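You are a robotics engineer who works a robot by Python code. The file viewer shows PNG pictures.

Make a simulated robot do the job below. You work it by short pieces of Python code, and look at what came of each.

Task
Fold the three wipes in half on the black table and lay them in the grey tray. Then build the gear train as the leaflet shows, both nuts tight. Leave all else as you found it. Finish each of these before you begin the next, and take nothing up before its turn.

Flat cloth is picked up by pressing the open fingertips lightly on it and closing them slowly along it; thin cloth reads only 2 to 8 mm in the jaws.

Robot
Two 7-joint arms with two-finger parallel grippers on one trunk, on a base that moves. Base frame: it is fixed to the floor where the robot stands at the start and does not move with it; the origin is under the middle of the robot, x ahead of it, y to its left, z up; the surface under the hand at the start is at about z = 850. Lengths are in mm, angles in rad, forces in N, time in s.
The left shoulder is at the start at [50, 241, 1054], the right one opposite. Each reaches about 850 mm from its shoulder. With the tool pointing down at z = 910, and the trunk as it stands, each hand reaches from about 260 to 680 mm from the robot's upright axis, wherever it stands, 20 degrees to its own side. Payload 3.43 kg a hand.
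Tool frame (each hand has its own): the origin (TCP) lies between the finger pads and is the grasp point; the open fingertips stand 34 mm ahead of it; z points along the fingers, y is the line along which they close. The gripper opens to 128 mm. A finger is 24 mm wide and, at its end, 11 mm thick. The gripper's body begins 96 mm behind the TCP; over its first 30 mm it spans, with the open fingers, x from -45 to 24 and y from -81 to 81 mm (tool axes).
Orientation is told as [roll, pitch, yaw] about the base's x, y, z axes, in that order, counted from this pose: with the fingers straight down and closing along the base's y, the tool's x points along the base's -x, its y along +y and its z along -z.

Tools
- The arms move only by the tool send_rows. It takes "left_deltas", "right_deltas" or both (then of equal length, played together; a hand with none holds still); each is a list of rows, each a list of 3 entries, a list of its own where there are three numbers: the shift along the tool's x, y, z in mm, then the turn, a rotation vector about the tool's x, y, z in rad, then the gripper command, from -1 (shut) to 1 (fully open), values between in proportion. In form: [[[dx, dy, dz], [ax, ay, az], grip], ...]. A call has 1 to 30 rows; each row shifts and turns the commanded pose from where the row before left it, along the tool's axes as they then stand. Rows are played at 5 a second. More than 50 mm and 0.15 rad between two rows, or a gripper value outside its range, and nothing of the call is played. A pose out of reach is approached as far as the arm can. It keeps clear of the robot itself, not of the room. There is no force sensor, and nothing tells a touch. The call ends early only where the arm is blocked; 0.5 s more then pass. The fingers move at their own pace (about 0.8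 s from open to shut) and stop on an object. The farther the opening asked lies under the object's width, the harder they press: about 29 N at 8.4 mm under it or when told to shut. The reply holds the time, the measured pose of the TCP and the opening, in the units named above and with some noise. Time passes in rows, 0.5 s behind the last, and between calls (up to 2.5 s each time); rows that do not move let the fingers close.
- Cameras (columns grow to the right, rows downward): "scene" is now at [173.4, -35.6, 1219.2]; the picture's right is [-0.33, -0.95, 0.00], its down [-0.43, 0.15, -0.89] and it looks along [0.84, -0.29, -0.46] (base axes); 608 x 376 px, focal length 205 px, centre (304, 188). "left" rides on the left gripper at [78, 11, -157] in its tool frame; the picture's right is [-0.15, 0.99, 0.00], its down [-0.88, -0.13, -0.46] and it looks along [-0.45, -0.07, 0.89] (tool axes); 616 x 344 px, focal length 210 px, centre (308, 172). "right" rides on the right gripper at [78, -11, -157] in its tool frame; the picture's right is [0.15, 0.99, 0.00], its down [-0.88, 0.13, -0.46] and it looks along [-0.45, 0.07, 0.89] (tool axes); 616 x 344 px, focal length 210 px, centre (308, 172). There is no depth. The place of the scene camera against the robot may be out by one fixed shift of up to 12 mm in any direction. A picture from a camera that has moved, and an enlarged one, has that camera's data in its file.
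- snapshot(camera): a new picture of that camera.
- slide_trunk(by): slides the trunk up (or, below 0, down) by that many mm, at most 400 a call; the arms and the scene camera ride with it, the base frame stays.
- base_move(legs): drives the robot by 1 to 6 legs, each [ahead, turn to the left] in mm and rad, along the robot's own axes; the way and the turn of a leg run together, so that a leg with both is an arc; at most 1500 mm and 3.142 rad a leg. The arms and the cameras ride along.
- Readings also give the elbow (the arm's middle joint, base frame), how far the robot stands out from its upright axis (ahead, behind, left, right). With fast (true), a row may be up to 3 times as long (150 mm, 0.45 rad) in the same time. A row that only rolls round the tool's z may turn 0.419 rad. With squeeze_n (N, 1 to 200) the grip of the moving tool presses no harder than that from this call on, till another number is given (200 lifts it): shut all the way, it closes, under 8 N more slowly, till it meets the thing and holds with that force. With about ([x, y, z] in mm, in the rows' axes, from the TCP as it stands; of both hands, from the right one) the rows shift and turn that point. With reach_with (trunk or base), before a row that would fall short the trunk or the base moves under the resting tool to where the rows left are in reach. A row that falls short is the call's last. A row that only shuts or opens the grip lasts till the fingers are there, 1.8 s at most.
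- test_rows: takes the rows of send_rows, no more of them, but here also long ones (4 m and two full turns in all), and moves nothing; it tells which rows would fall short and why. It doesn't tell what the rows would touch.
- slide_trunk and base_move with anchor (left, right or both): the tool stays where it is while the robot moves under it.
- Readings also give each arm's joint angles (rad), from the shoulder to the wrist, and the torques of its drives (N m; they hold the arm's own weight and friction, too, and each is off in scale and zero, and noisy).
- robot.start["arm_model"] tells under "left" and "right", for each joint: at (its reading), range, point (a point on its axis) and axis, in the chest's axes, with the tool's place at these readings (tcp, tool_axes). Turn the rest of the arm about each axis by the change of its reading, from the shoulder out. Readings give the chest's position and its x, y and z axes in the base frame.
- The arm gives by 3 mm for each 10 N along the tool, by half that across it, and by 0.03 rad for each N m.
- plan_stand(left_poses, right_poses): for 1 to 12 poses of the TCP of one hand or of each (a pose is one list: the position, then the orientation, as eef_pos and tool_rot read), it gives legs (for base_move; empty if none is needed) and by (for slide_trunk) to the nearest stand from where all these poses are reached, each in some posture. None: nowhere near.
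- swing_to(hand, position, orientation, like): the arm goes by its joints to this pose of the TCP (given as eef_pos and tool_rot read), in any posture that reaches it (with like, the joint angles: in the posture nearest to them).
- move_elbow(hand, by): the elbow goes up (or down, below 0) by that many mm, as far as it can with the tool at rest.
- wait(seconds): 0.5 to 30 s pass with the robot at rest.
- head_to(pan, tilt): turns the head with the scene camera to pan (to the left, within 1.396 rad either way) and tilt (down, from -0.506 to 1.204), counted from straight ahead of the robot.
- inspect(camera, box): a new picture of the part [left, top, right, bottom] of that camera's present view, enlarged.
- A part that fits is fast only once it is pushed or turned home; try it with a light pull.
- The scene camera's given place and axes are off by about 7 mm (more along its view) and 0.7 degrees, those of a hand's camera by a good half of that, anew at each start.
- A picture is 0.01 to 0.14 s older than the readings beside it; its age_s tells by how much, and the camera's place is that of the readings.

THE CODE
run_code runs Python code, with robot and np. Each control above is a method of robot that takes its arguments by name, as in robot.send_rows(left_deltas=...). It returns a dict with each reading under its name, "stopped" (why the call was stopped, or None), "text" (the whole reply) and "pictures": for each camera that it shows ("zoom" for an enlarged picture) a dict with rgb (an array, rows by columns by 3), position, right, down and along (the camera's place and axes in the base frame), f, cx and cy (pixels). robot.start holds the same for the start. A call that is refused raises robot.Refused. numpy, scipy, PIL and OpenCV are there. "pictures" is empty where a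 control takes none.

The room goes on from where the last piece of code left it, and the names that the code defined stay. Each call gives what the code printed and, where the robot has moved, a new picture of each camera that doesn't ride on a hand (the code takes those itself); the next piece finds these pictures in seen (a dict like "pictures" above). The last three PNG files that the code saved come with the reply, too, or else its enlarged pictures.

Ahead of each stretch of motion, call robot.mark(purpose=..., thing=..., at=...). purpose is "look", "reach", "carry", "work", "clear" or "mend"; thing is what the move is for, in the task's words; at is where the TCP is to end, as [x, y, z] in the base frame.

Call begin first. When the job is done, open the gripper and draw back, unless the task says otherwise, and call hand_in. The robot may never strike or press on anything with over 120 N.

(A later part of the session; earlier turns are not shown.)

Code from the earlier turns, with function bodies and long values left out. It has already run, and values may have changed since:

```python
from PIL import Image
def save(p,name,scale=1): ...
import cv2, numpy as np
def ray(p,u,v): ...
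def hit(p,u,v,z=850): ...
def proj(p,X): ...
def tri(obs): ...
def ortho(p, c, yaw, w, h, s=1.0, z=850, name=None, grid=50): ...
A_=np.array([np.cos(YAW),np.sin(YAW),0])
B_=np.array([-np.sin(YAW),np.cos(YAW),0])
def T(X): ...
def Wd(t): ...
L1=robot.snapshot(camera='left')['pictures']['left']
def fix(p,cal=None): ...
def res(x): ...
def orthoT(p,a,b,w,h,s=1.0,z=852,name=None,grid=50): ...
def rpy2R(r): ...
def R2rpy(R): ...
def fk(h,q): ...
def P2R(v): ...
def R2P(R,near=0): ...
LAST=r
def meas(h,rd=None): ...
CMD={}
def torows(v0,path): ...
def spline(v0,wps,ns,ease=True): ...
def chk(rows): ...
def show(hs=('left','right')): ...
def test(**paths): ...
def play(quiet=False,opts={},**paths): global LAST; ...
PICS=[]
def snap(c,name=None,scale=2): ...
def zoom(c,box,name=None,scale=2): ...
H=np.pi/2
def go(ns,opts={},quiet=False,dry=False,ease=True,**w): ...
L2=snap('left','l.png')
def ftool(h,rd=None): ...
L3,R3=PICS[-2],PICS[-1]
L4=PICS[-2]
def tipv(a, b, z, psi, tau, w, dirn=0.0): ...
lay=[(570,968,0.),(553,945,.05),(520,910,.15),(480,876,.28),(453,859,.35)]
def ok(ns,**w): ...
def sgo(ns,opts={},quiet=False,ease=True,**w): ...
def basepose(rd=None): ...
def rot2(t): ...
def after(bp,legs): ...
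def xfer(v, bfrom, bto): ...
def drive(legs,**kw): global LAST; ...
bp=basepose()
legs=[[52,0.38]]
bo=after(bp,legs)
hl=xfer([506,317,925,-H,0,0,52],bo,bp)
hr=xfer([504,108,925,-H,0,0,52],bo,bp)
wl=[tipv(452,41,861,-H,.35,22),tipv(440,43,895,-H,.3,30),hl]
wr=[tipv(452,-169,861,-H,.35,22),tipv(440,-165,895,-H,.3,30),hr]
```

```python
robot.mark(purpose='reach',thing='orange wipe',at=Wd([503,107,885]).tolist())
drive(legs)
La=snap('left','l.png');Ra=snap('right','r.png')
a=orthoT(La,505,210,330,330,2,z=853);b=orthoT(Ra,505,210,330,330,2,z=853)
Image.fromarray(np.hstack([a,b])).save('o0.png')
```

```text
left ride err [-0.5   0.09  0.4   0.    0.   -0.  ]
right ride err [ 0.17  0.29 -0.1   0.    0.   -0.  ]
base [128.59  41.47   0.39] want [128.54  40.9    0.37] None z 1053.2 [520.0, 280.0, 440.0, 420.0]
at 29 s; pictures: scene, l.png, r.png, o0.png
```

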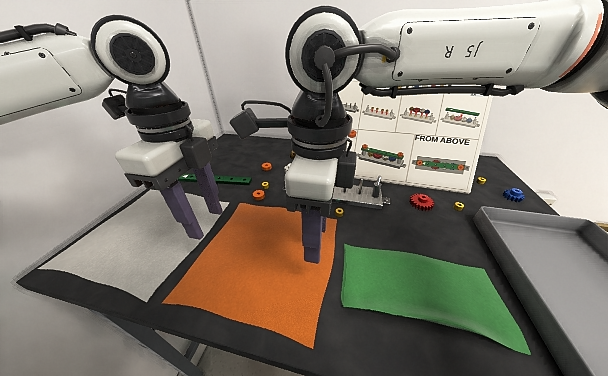

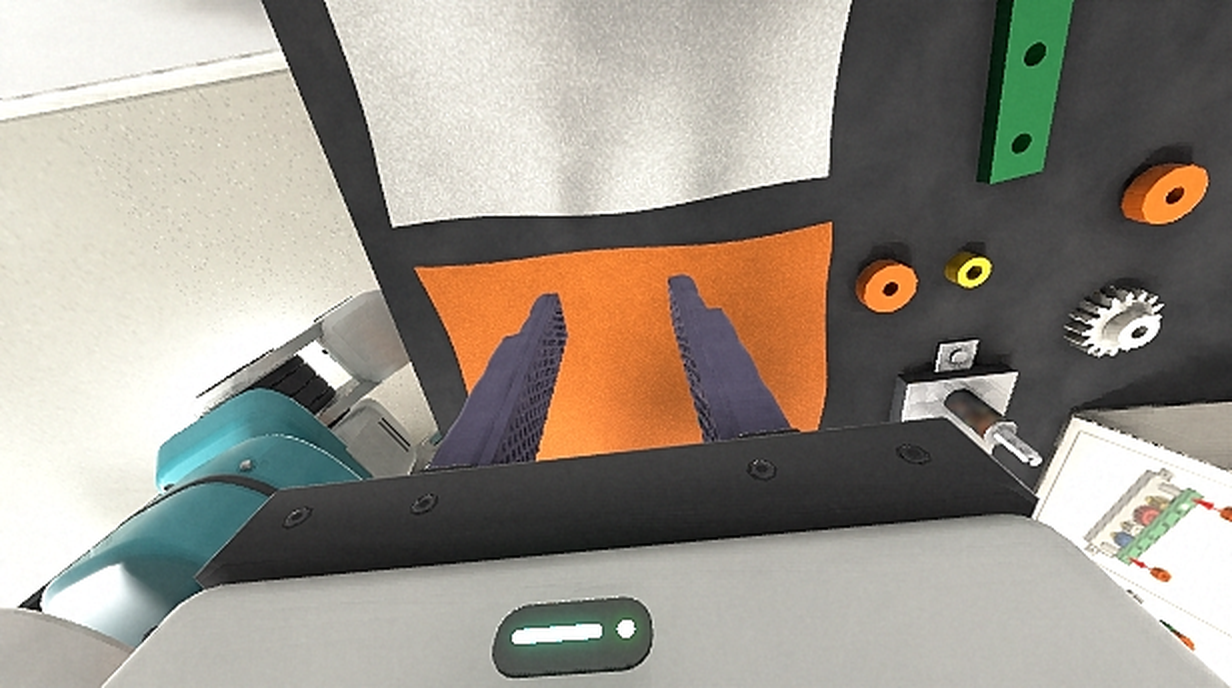

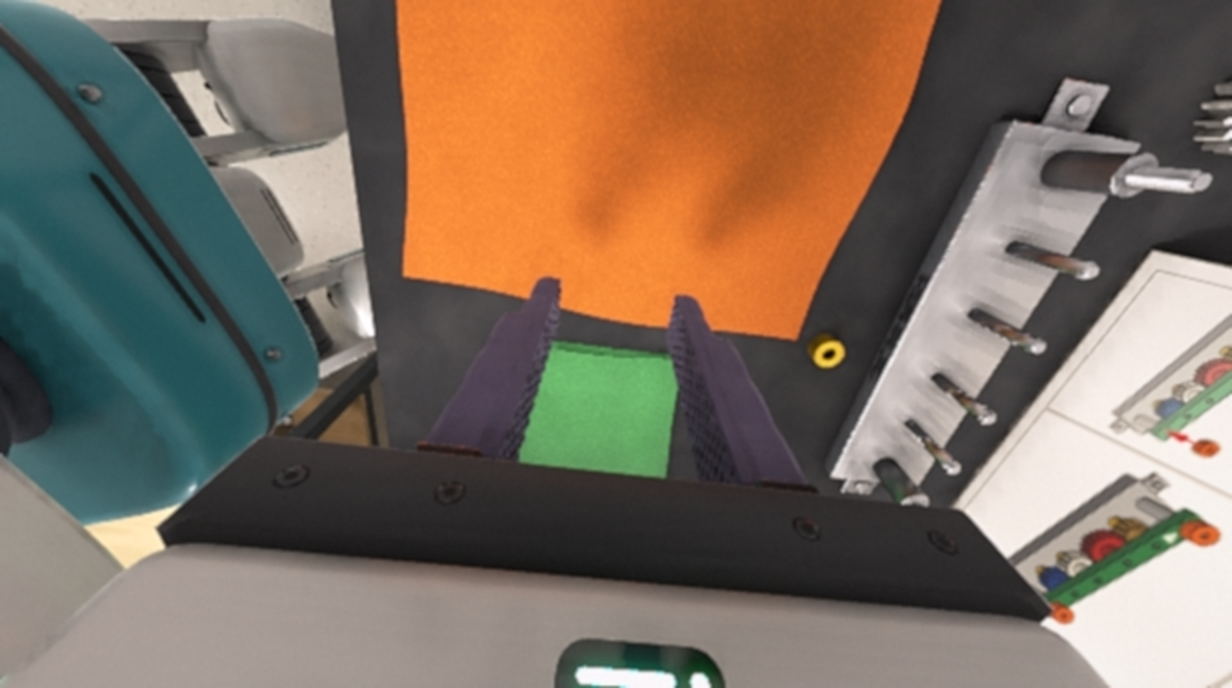

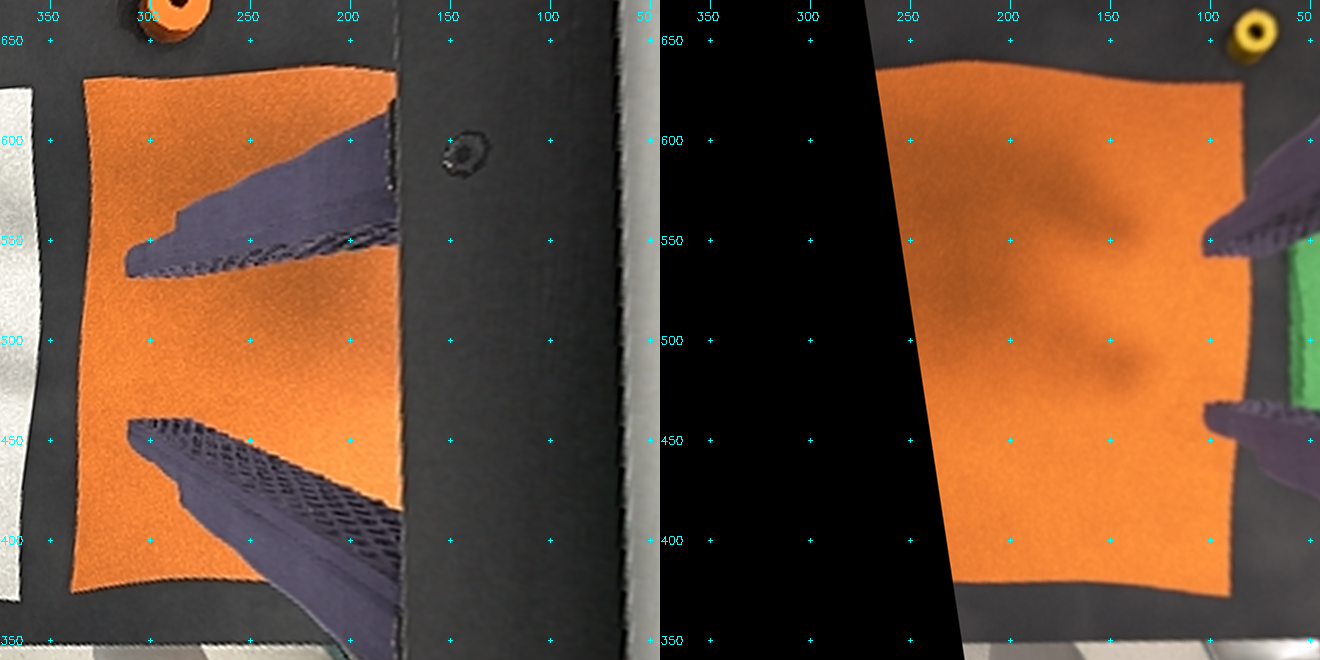

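```python
def pinch(al,bl,ar,br,pl,pr,z=884.5,w=52):
    sgo([4,2],left=[[al,bl,z+9,pl,0,0,w],[al,bl,z,pl,0,0,w]],right=[[ar,br,z+9,pr,0,0,w],[ar,br,z,pr,0,0,w]])
    dz=[meas(h)[2]-z for h in('left','right')]
    assert min(dz)>0.7 and max(dz)<3.5,dz
def shut(n=9):
    w={h:[np.r_[CMD[h][:6],0]]*2 for h in CMD}
    go([n,2],ease=False,**w)
pinch(504,313,502,102,-H,-H)
robot.mark(purpose='work',thing='orange wipe',at=Wd([502,102,885]).tolist())
shut()
Lb=snap('left','l.png');Rb=snap('right','r.png')
a=orthoT(Lb,505,210,330,330,2,z=853);b=orthoT(Rb,505,210,330,330,2,z=853)
Image.fromarray(np.hstack([a,b])).save('o0.png')
```

```text
t 30.7 chest [ 128.37   41.4  1053.3 ]
left meas [503.4  313.38 886.    -1.56   0.01  -0.01  51.7 ] d [-0.6   0.38  1.5 ] elb [ 285.  517. 1092.] q [ 1.71  0.53 -1.53  1.74  1.7  -1.66 -0.74] tq [12.24 -0.15  5.38  0.43 -0.19  0.06 -0.06]
right meas [502.42 102.36 885.9   -1.57  -0.    -0.    52.5 ] d [0.42 0.36 1.4 ] elb [ 560. -191. 1151.] q [ 1.94  0.52 -1.74  2.   -1.27  1.46  0.26] tq [ 8.88  0.85  4.48 -0.92  0.2  -0.36  0.02]
t 48.7 chest [ 128.44   41.47 1053.2 ]
left meas [503.26 313.66 886.    -1.57   0.    -0.01   1.7 ] d [-0.73  0.66  1.5 ] elb [ 283.  518. 1091.] q [ 1.71  0.54 -1.53  1.74  1.7  -1.66 -0.74] tq [12.27 -0.36  5.31  0.61 -0.11  0.02 -0.04]
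right meas [501.79 102.73 885.8   -1.57   0.    -0.     2.5 ] d [-0.21  0.73  1.3 ] elb [ 560. -191. 1150.] q [ 1.94  0.52 -1.74  2.01 -1.28  1.46  0.26] tq [ 9.17  0.44  4.67 -1.41  0.14 -0.14 -0.01]
at 49 s; pictures: scene, l.png, r.png, o0.png
```

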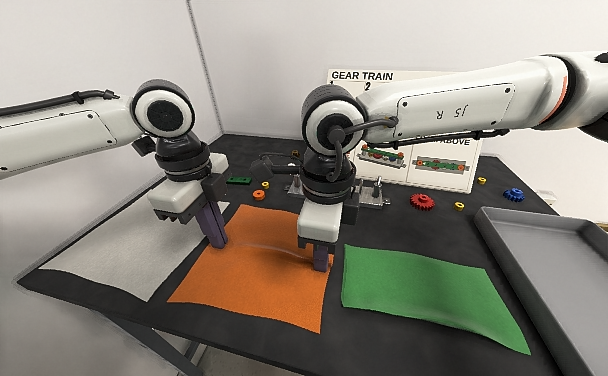

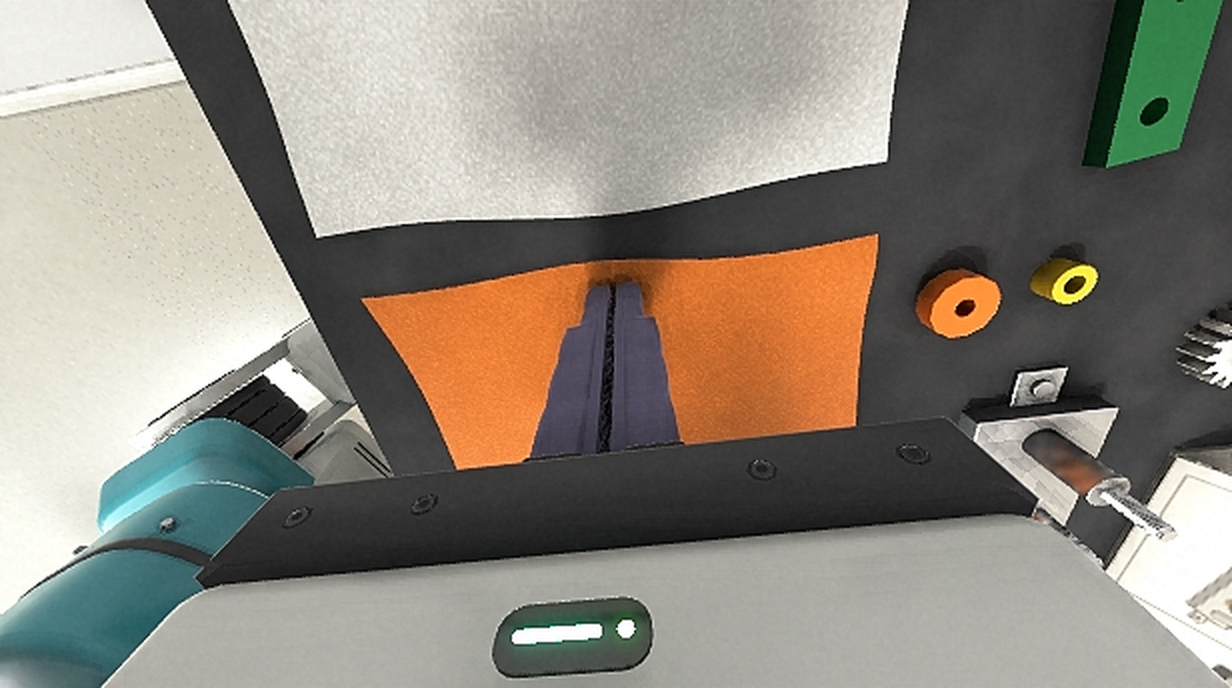

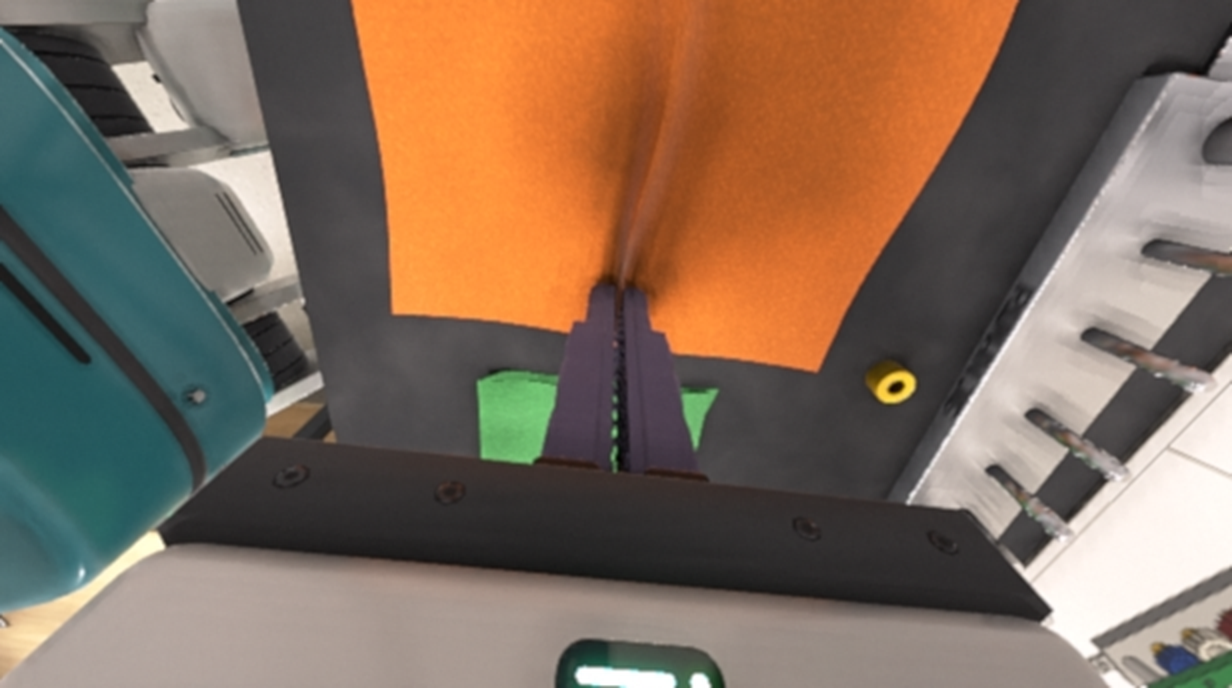

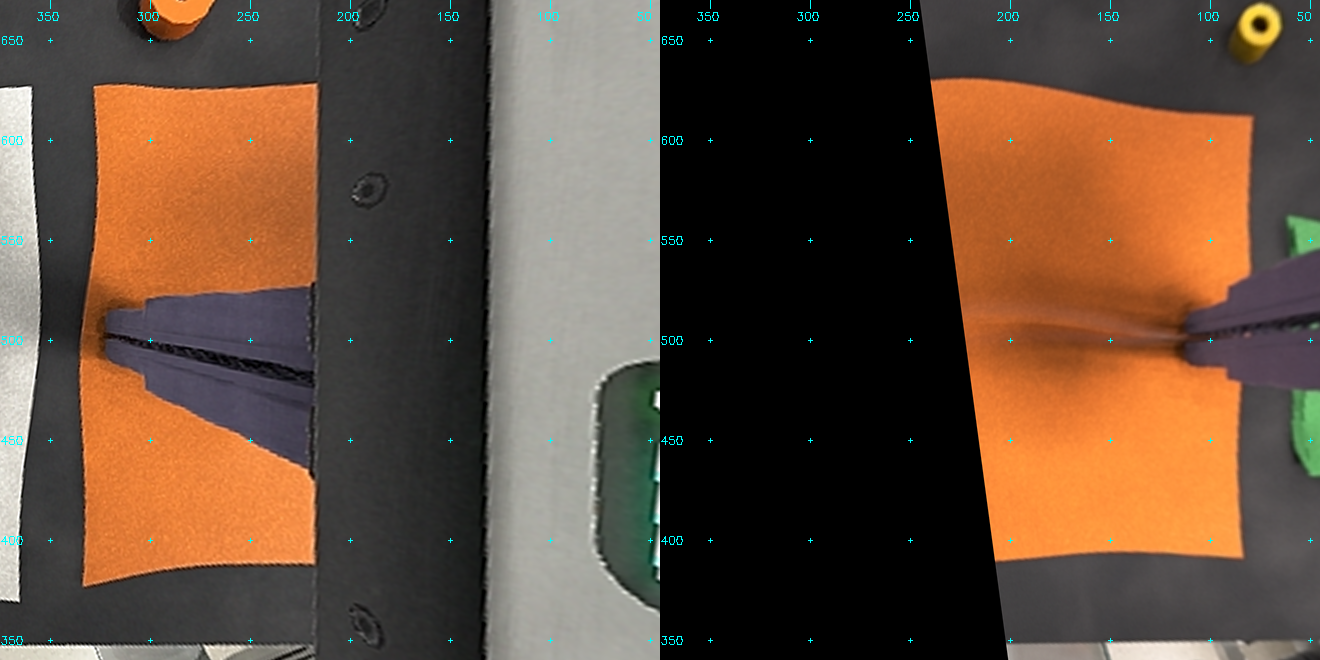

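```python
zoom('scene',[180,205,290,273],'z1.png');zoom('left',[255,115,355,171],'z2.png');zoom('right',[250,0,400,170],'z3.png');
```

```text
at 49 s; pictures: z1.png, z2.png, z3.png
```

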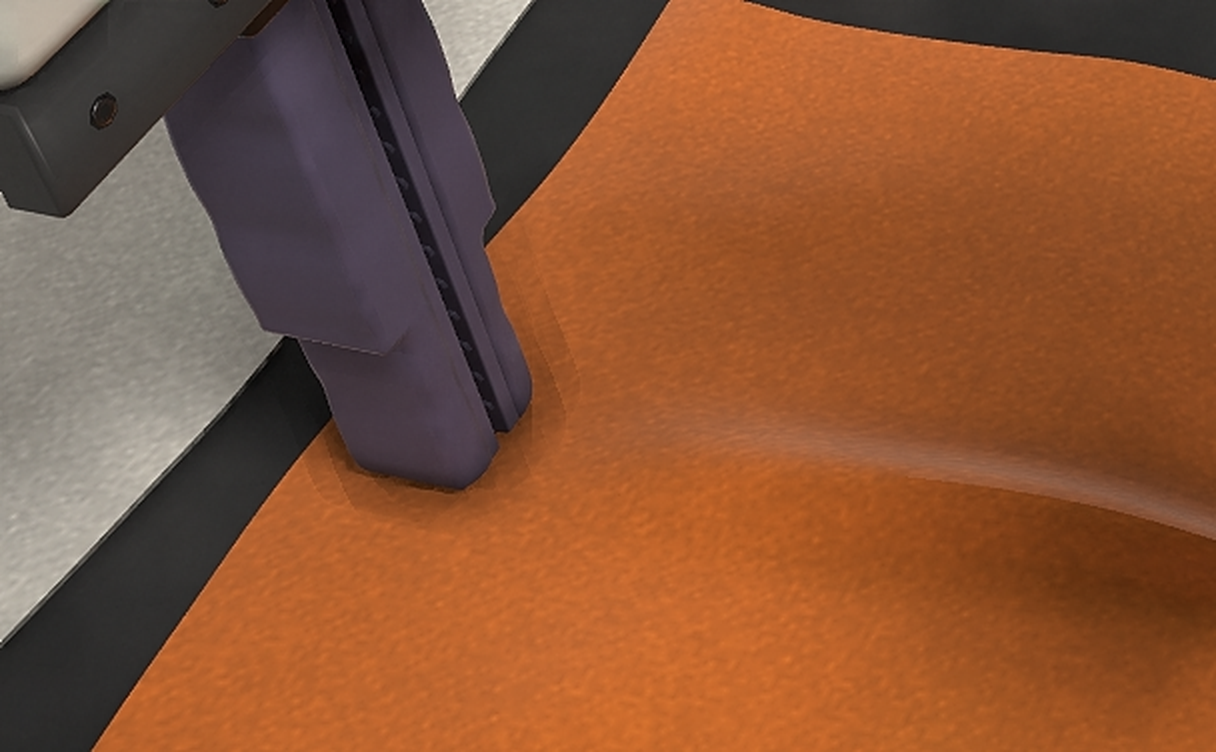

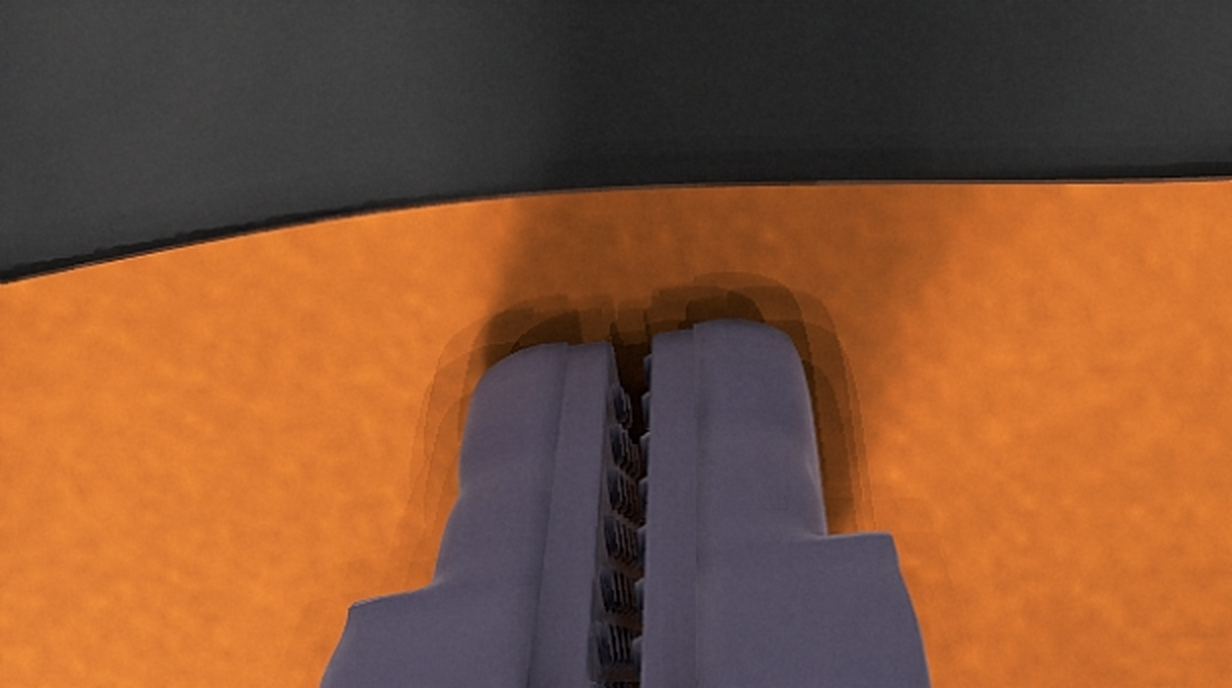

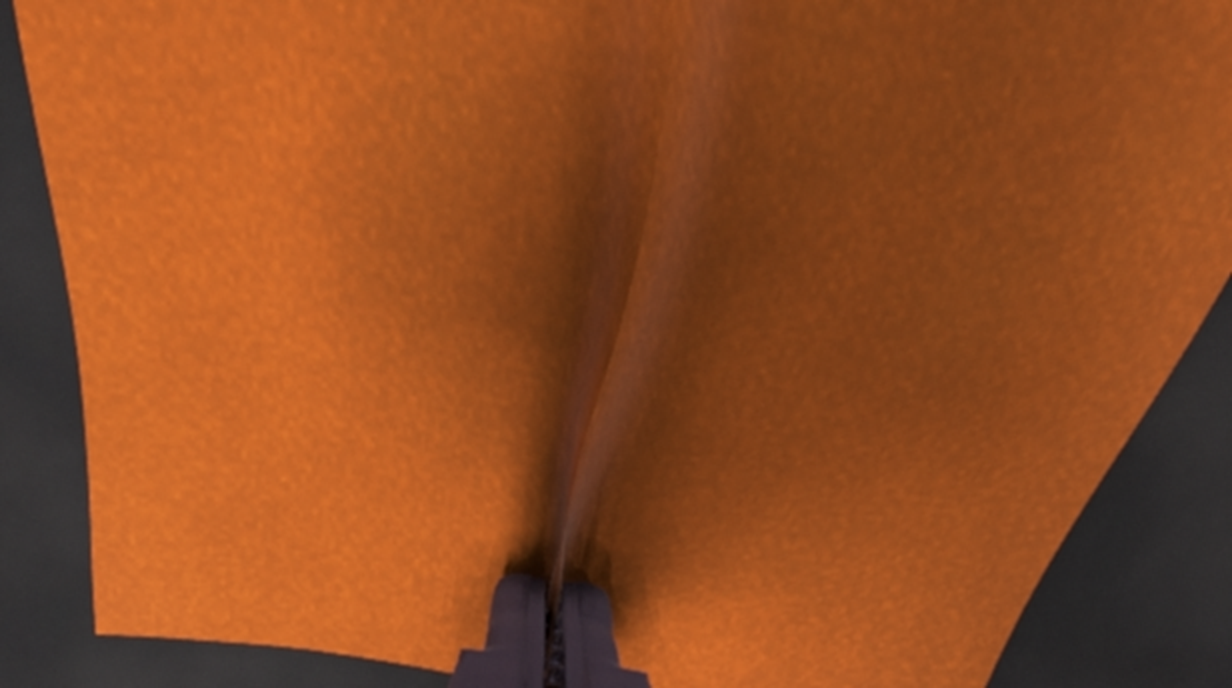

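```python
robot.mark(purpose='mend',thing='orange wipe',at=Wd([502,315,884]).tolist())
sgo([2,3,3],left=[[503,314,893,-H,0,0,4],[502,315,893,-H,0,0,64],[502,315,884.2,-H,0,0,64]])
go([10,3],ease=False,left=[[502,315,883.2,-H,0,0,0],[502,315,884.0,-H,0,0,0]])
Lb=snap('left','l.png');zoom('scene',[150,180,350,340],'z1.png')
orthoT(Lb,505,210,330,330,2,z=853,name='o0.png');
```

```text
t 50.9 chest [ 128.37   41.54 1053.2 ]
left meas [501.68 315.74 886.1   -1.57   0.    -0.01  64.  ] d [-0.32  0.74  1.9 ] elb [ 282.  520. 1091.] q [ 1.7   0.55 -1.52  1.74  1.7  -1.66 -0.75] tq [11.2  -0.54  5.1   0.37 -0.2   0.21 -0.03]
t 55.4 chest [ 128.16   41.48 1052.8 ]
left meas [501.04 315.68 885.9   -1.56   0.    -0.01  11.1 ] d [-0.96  0.68  1.9 ] elb [ 282.  520. 1095.] q [ 1.72  0.55 -1.55  1.74  1.71 -1.65 -0.74] tq [11.67 -0.85  5.    0.18 -0.43  0.55 -0.02]
at 55 s; pictures: scene, l.png, z1.png, o0.png
```

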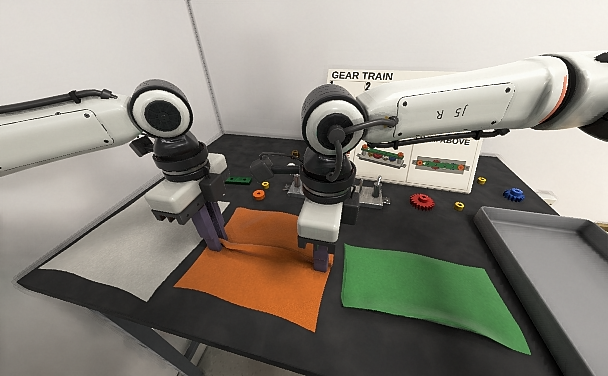

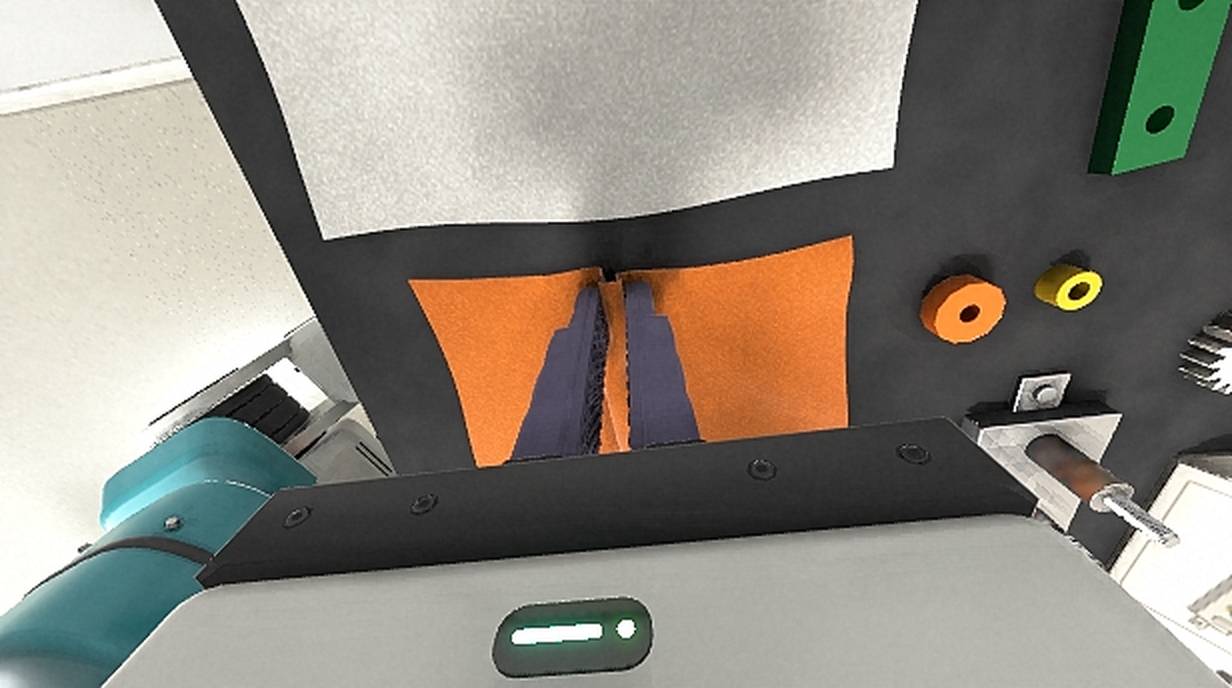

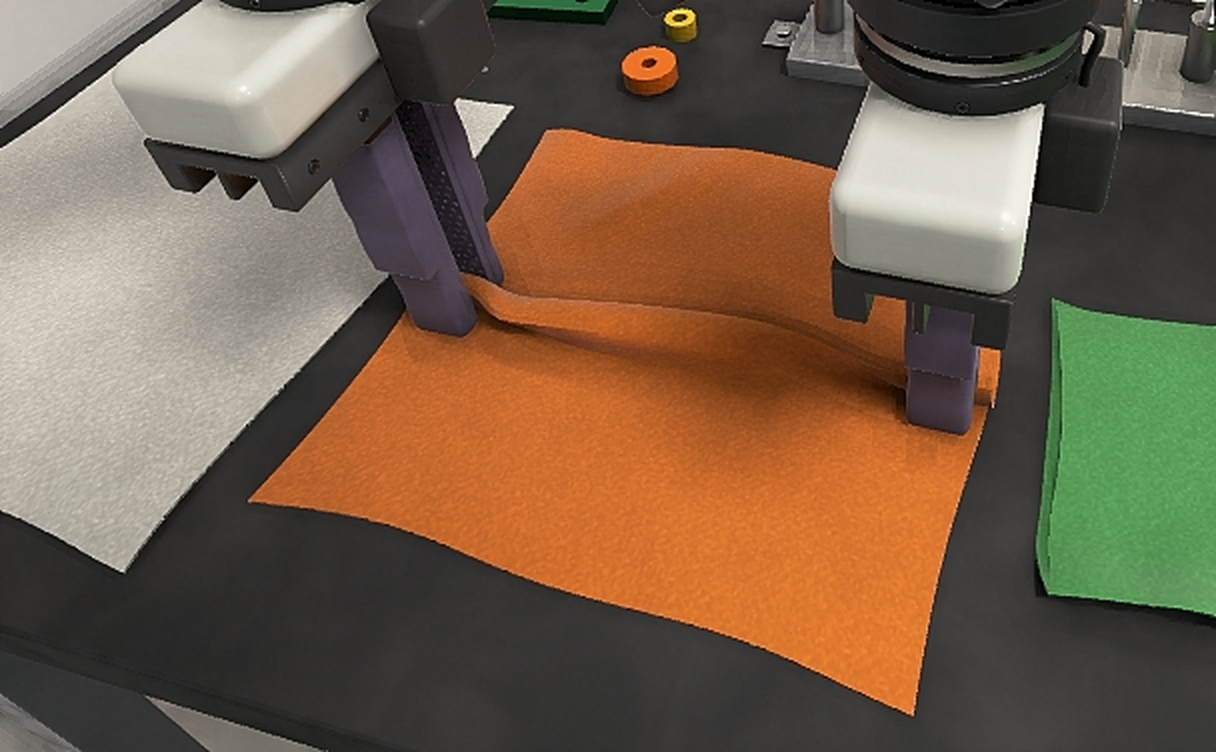

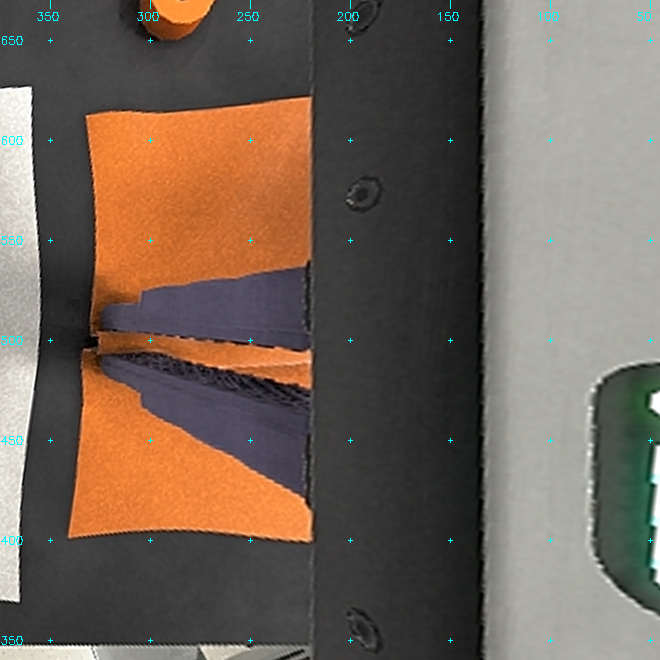

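```python
robot.mark(purpose='work',thing='orange wipe',at=Wd([560,102,1012]).tolist())
sgo([2,4,5],left=[[502,315,895,-H,0,0,0],[510,315,950,-H,0,0,0],[560,315,1012,-H,0,0,0]],right=[[502,102,895,-H,0,0,0],[510,102,950,-H,0,0,0],[560,102,1012,-H,0,0,0]])
Lc=snap('left','l.png');Rc=snap('right','r.png');zoom('scene',[170,130,370,290],'z1.png');
```

```text
t 58.1 chest [ 128.59   41.61 1053.3 ]
left meas [ 559.03  315.52 1012.9    -1.56    0.     -0.01   10.9 ] d [-0.97  0.52  0.9 ] elb [ 311.  464. 1164.] q [ 1.95  0.33 -1.51  1.28  1.86 -1.83 -0.95] tq [14.16  0.39  5.46 -0.08 -0.26  0.12  0.02]
right meas [ 560.2   102.42 1012.1    -1.57    0.     -0.      2.5 ] d [0.2  0.42 0.1 ] elb [ 542. -193. 1192.] q [ 2.09  0.5  -1.62  1.66 -1.1   1.73  0.  ] tq [10.99  0.99  5.2  -2.22  0.06 -0.14  0.08]
at 59 s; pictures: scene, l.png, r.png, z1.png
```

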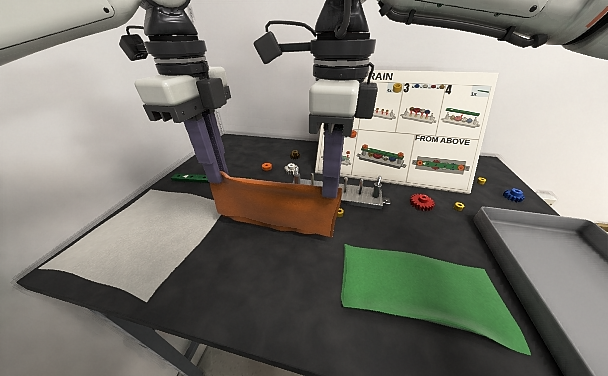

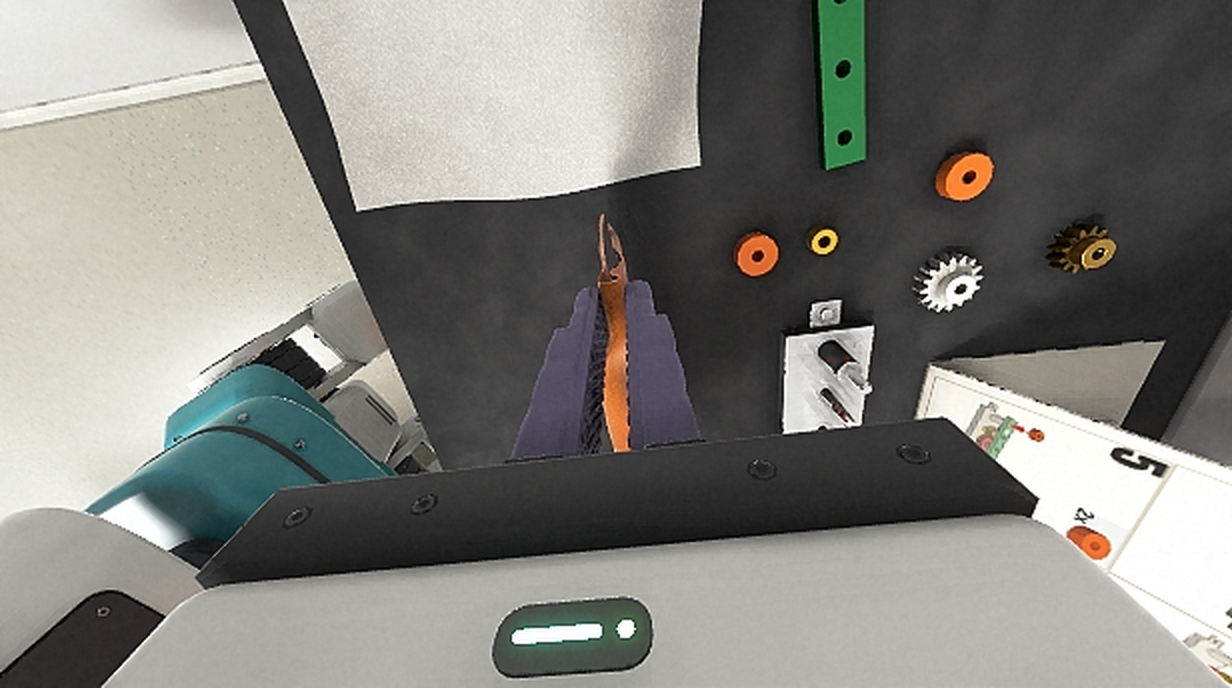

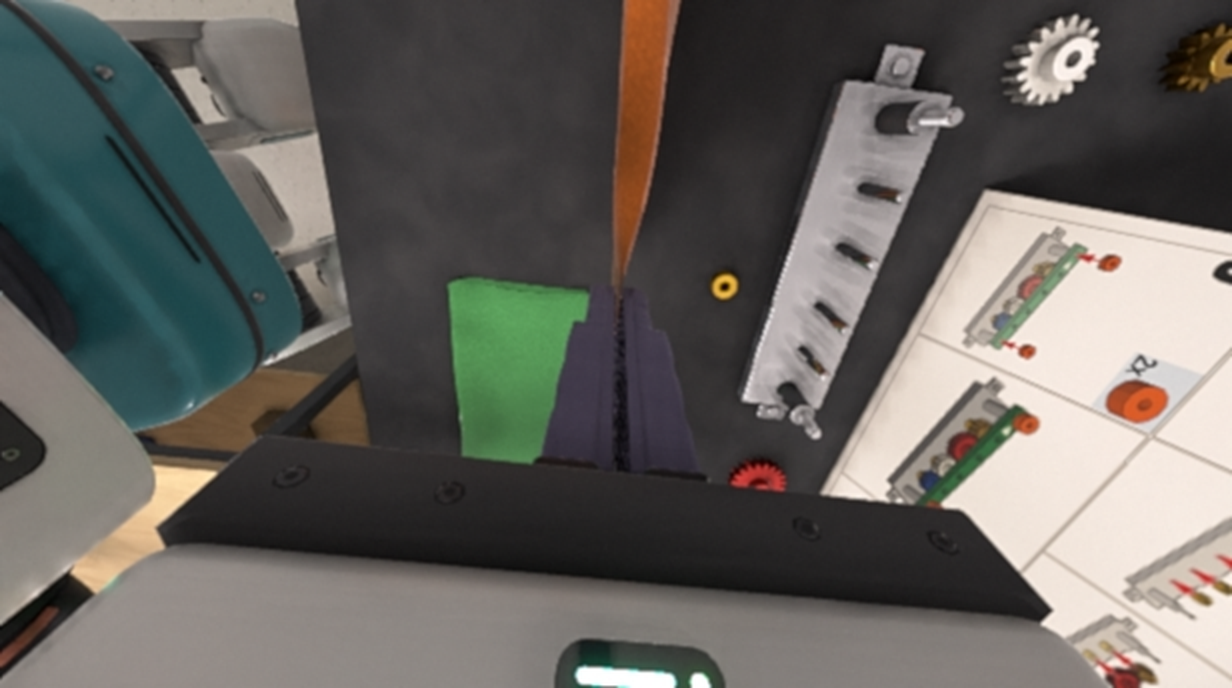

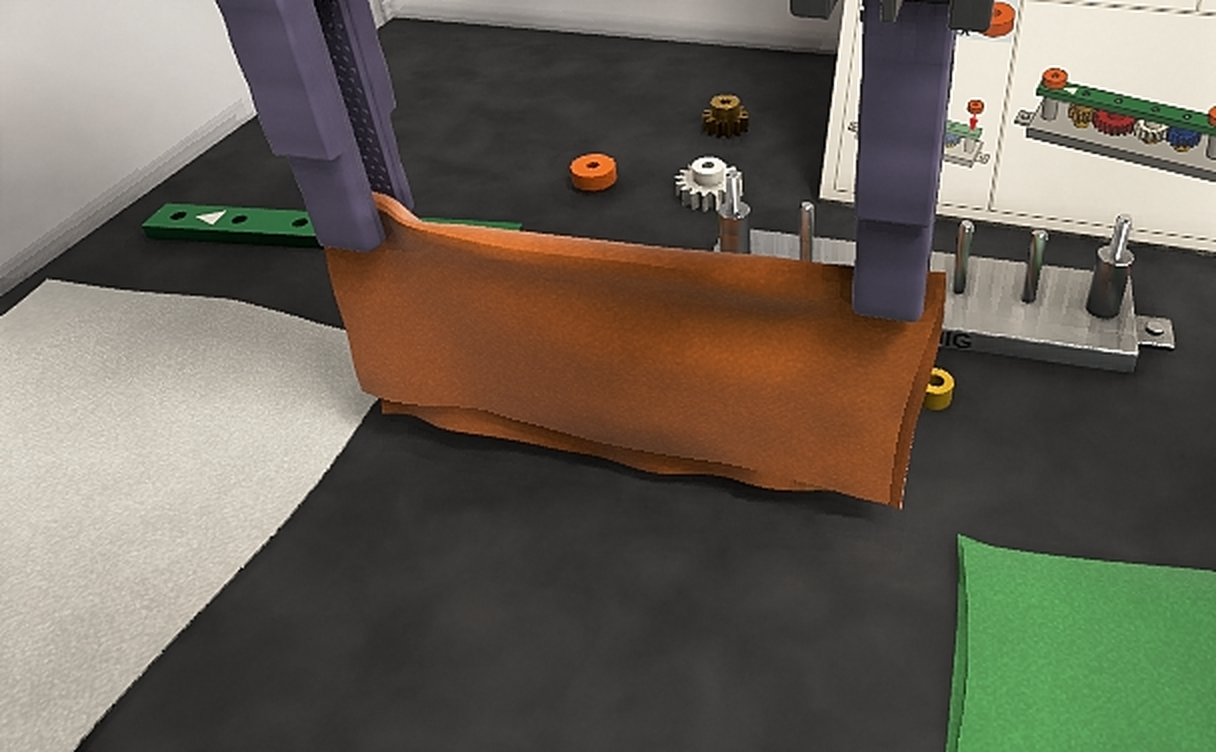

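```python
lay=[(500,976,0.),(446,966,0.),(462,944,-.05),(495,910,-.15),(535,877,-.25),(560,860,-.3)]
wl=[tipv(a,315,z,-H,t,0) for a,z,t in lay];wr=[tipv(a,102,z,-H,t,0) for a,z,t in lay]
wl[-1]=tipv(558,315,861,-H,-.3,0)
robot.mark(purpose='work',thing='orange wipe',at=Wd(wr[-1][:3]).tolist())
sgo([3,4,3,3,3,3],left=wl,right=wr)
Ld=snap('left','l.png');Rd=snap('right','r.png');zoom('scene',[170,170,370,330],'z1.png');
for p,uv in[(La,(0,121)),(La,(285,68)),(La,(0,108)),(Lc,(0,131)),(Lc,(266,80)),(L1,(795,50)),(L1,(818,50))]: print(T(hit(fix(p),uv[0]/2,uv[1]/2,0)))
```

```text
t 63.4 chest [ 128.59   41.61 1052.5 ]
left meas [567.3  315.45 893.5   -1.57   0.     0.3   10.9 ] d [-0.75  0.45  0.02] elb [ 356.  423. 1108.] q [ 1.76  0.15 -1.7   0.98  1.9  -1.86 -1.11] tq [15.73  0.65  4.92 -0.31 -0.08 -0.2  -0.08]
right meas [569.95 101.96 892.2   -1.57   0.     0.29   2.5 ] d [-0.1  -0.04 -0.28] elb [ 568. -191. 1119.] q [ 1.82  0.53 -1.72  1.56 -1.06  1.6  -0.17] tq [12.21  0.31  5.59 -1.12  0.38 -0.1   0.05]
[-941.16  618.84    0.  ]
[-215.84  624.51    0.  ]
[-919.56  642.96    0.  ]
[-972.83  617.26    0.  ]
[-249.67  620.03    0.  ]
[252.49 619.89   0.  ]
[261.62 674.9    0.  ]
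at 63 s; pictures: scene, l.png, r.png, z1.png
```

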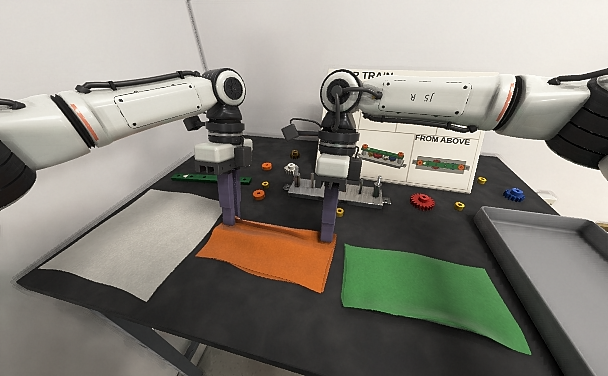

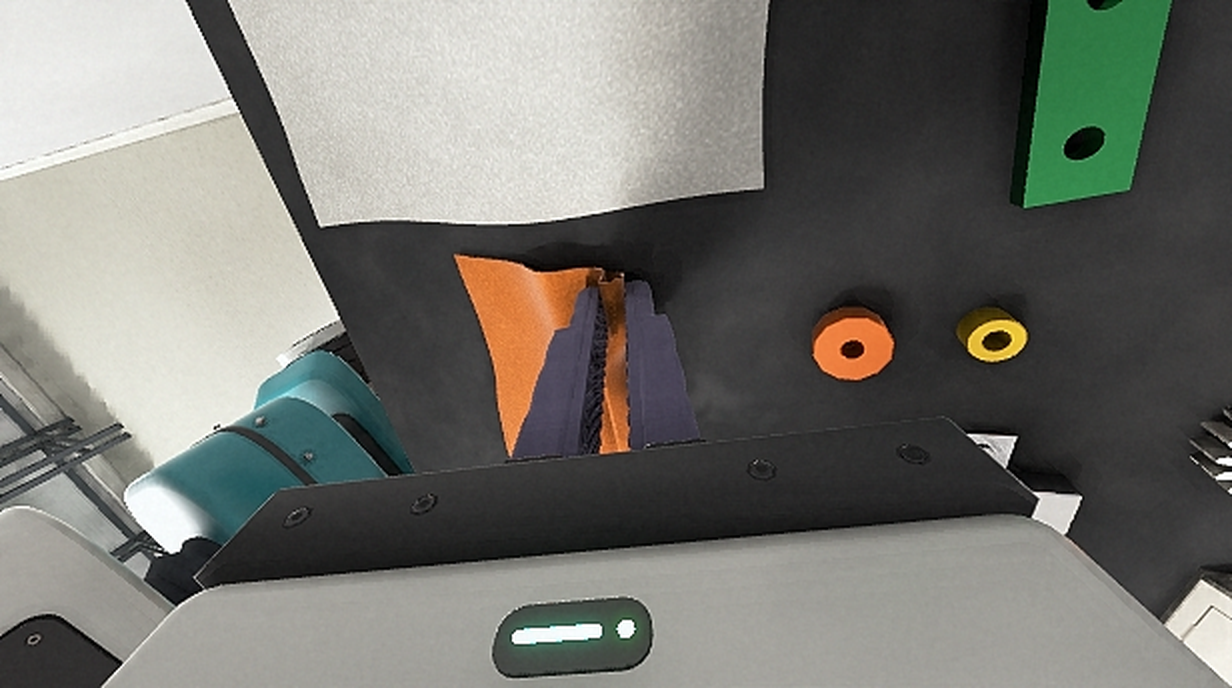

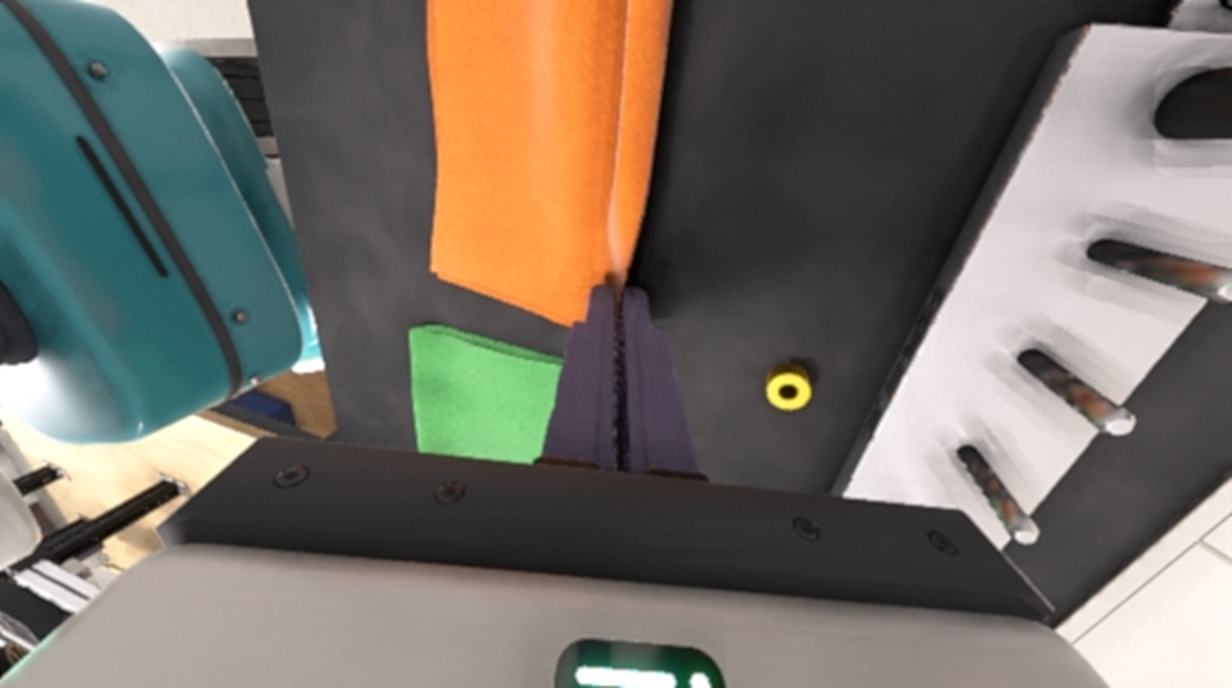

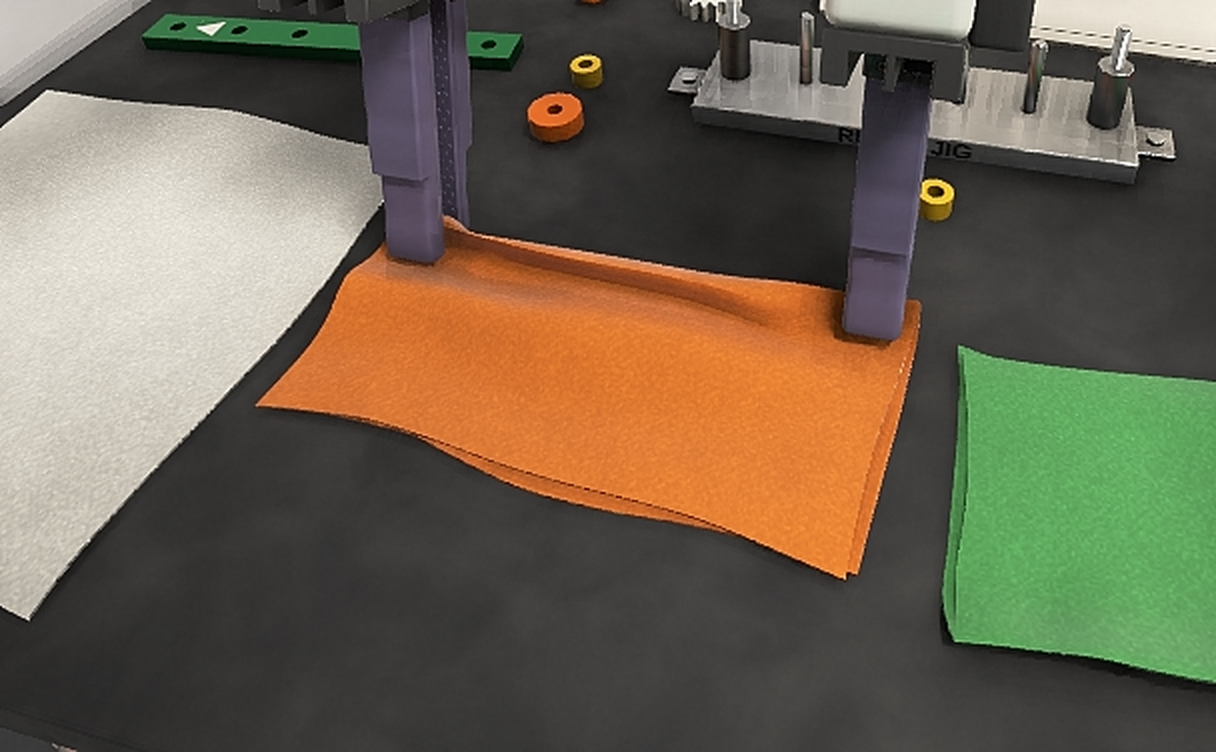

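```python
bp=basepose();legs=[[36,0.6]];bo=after(bp,legs);print(bp,bo)
hl=xfer([365,455,960,0,0,0,60],bo,bp);hr=xfer([565,415,960,0,0,0,60],bo,bp);print(hl,hr)
robot.mark(purpose='clear',thing='orange wipe',at=Wd(hr[:3]).tolist())
wl=[tipv(559,315,863,-H,-.3,30),tipv(568,315,895,-H,-.25,36),hl]
wr=[tipv(561,102,862,-H,-.3,22),tipv(571,102,895,-H,-.25,30),hr]
sgo([4,3,7],left=wl,right=wr)
Le=snap('left','l.png');Re=snap('right','r.png');zoom('scene',[170,170,370,330],'z1.png');
```

```text
[128.59  41.61   0.39] [156.    64.11   0.99]
[521.8  246.22 960.    -0.6    0.     0.    60.  ] [664.28 100.27 960.    -0.6    0.     0.    60.  ]
t 69.0 chest [ 128.66   41.54 1053.6 ]
left meas [521.13 246.8  960.6   -0.59   0.    -0.    60.1 ] d [-0.67  0.59  0.6 ] elb [ 308.  457. 1182.] q [ 2.02  0.31 -1.7   1.56  1.99 -1.59  0.25] tq [12.78  0.97  5.83 -1.28 -0.07 -0.04 -0.05]
right meas [664.56 101.17 960.5   -0.6    0.    -0.    59.6 ] d [0.28 0.89 0.5 ] elb [ 563. -177. 1141.] q [ 1.89  0.48 -1.6   1.36 -1.32  1.74 -1.25] tq [12.94  0.14  5.52 -1.79  0.17 -0.14  0.04]
at 69 s; pictures: scene, l.png, r.png, z1.png
```

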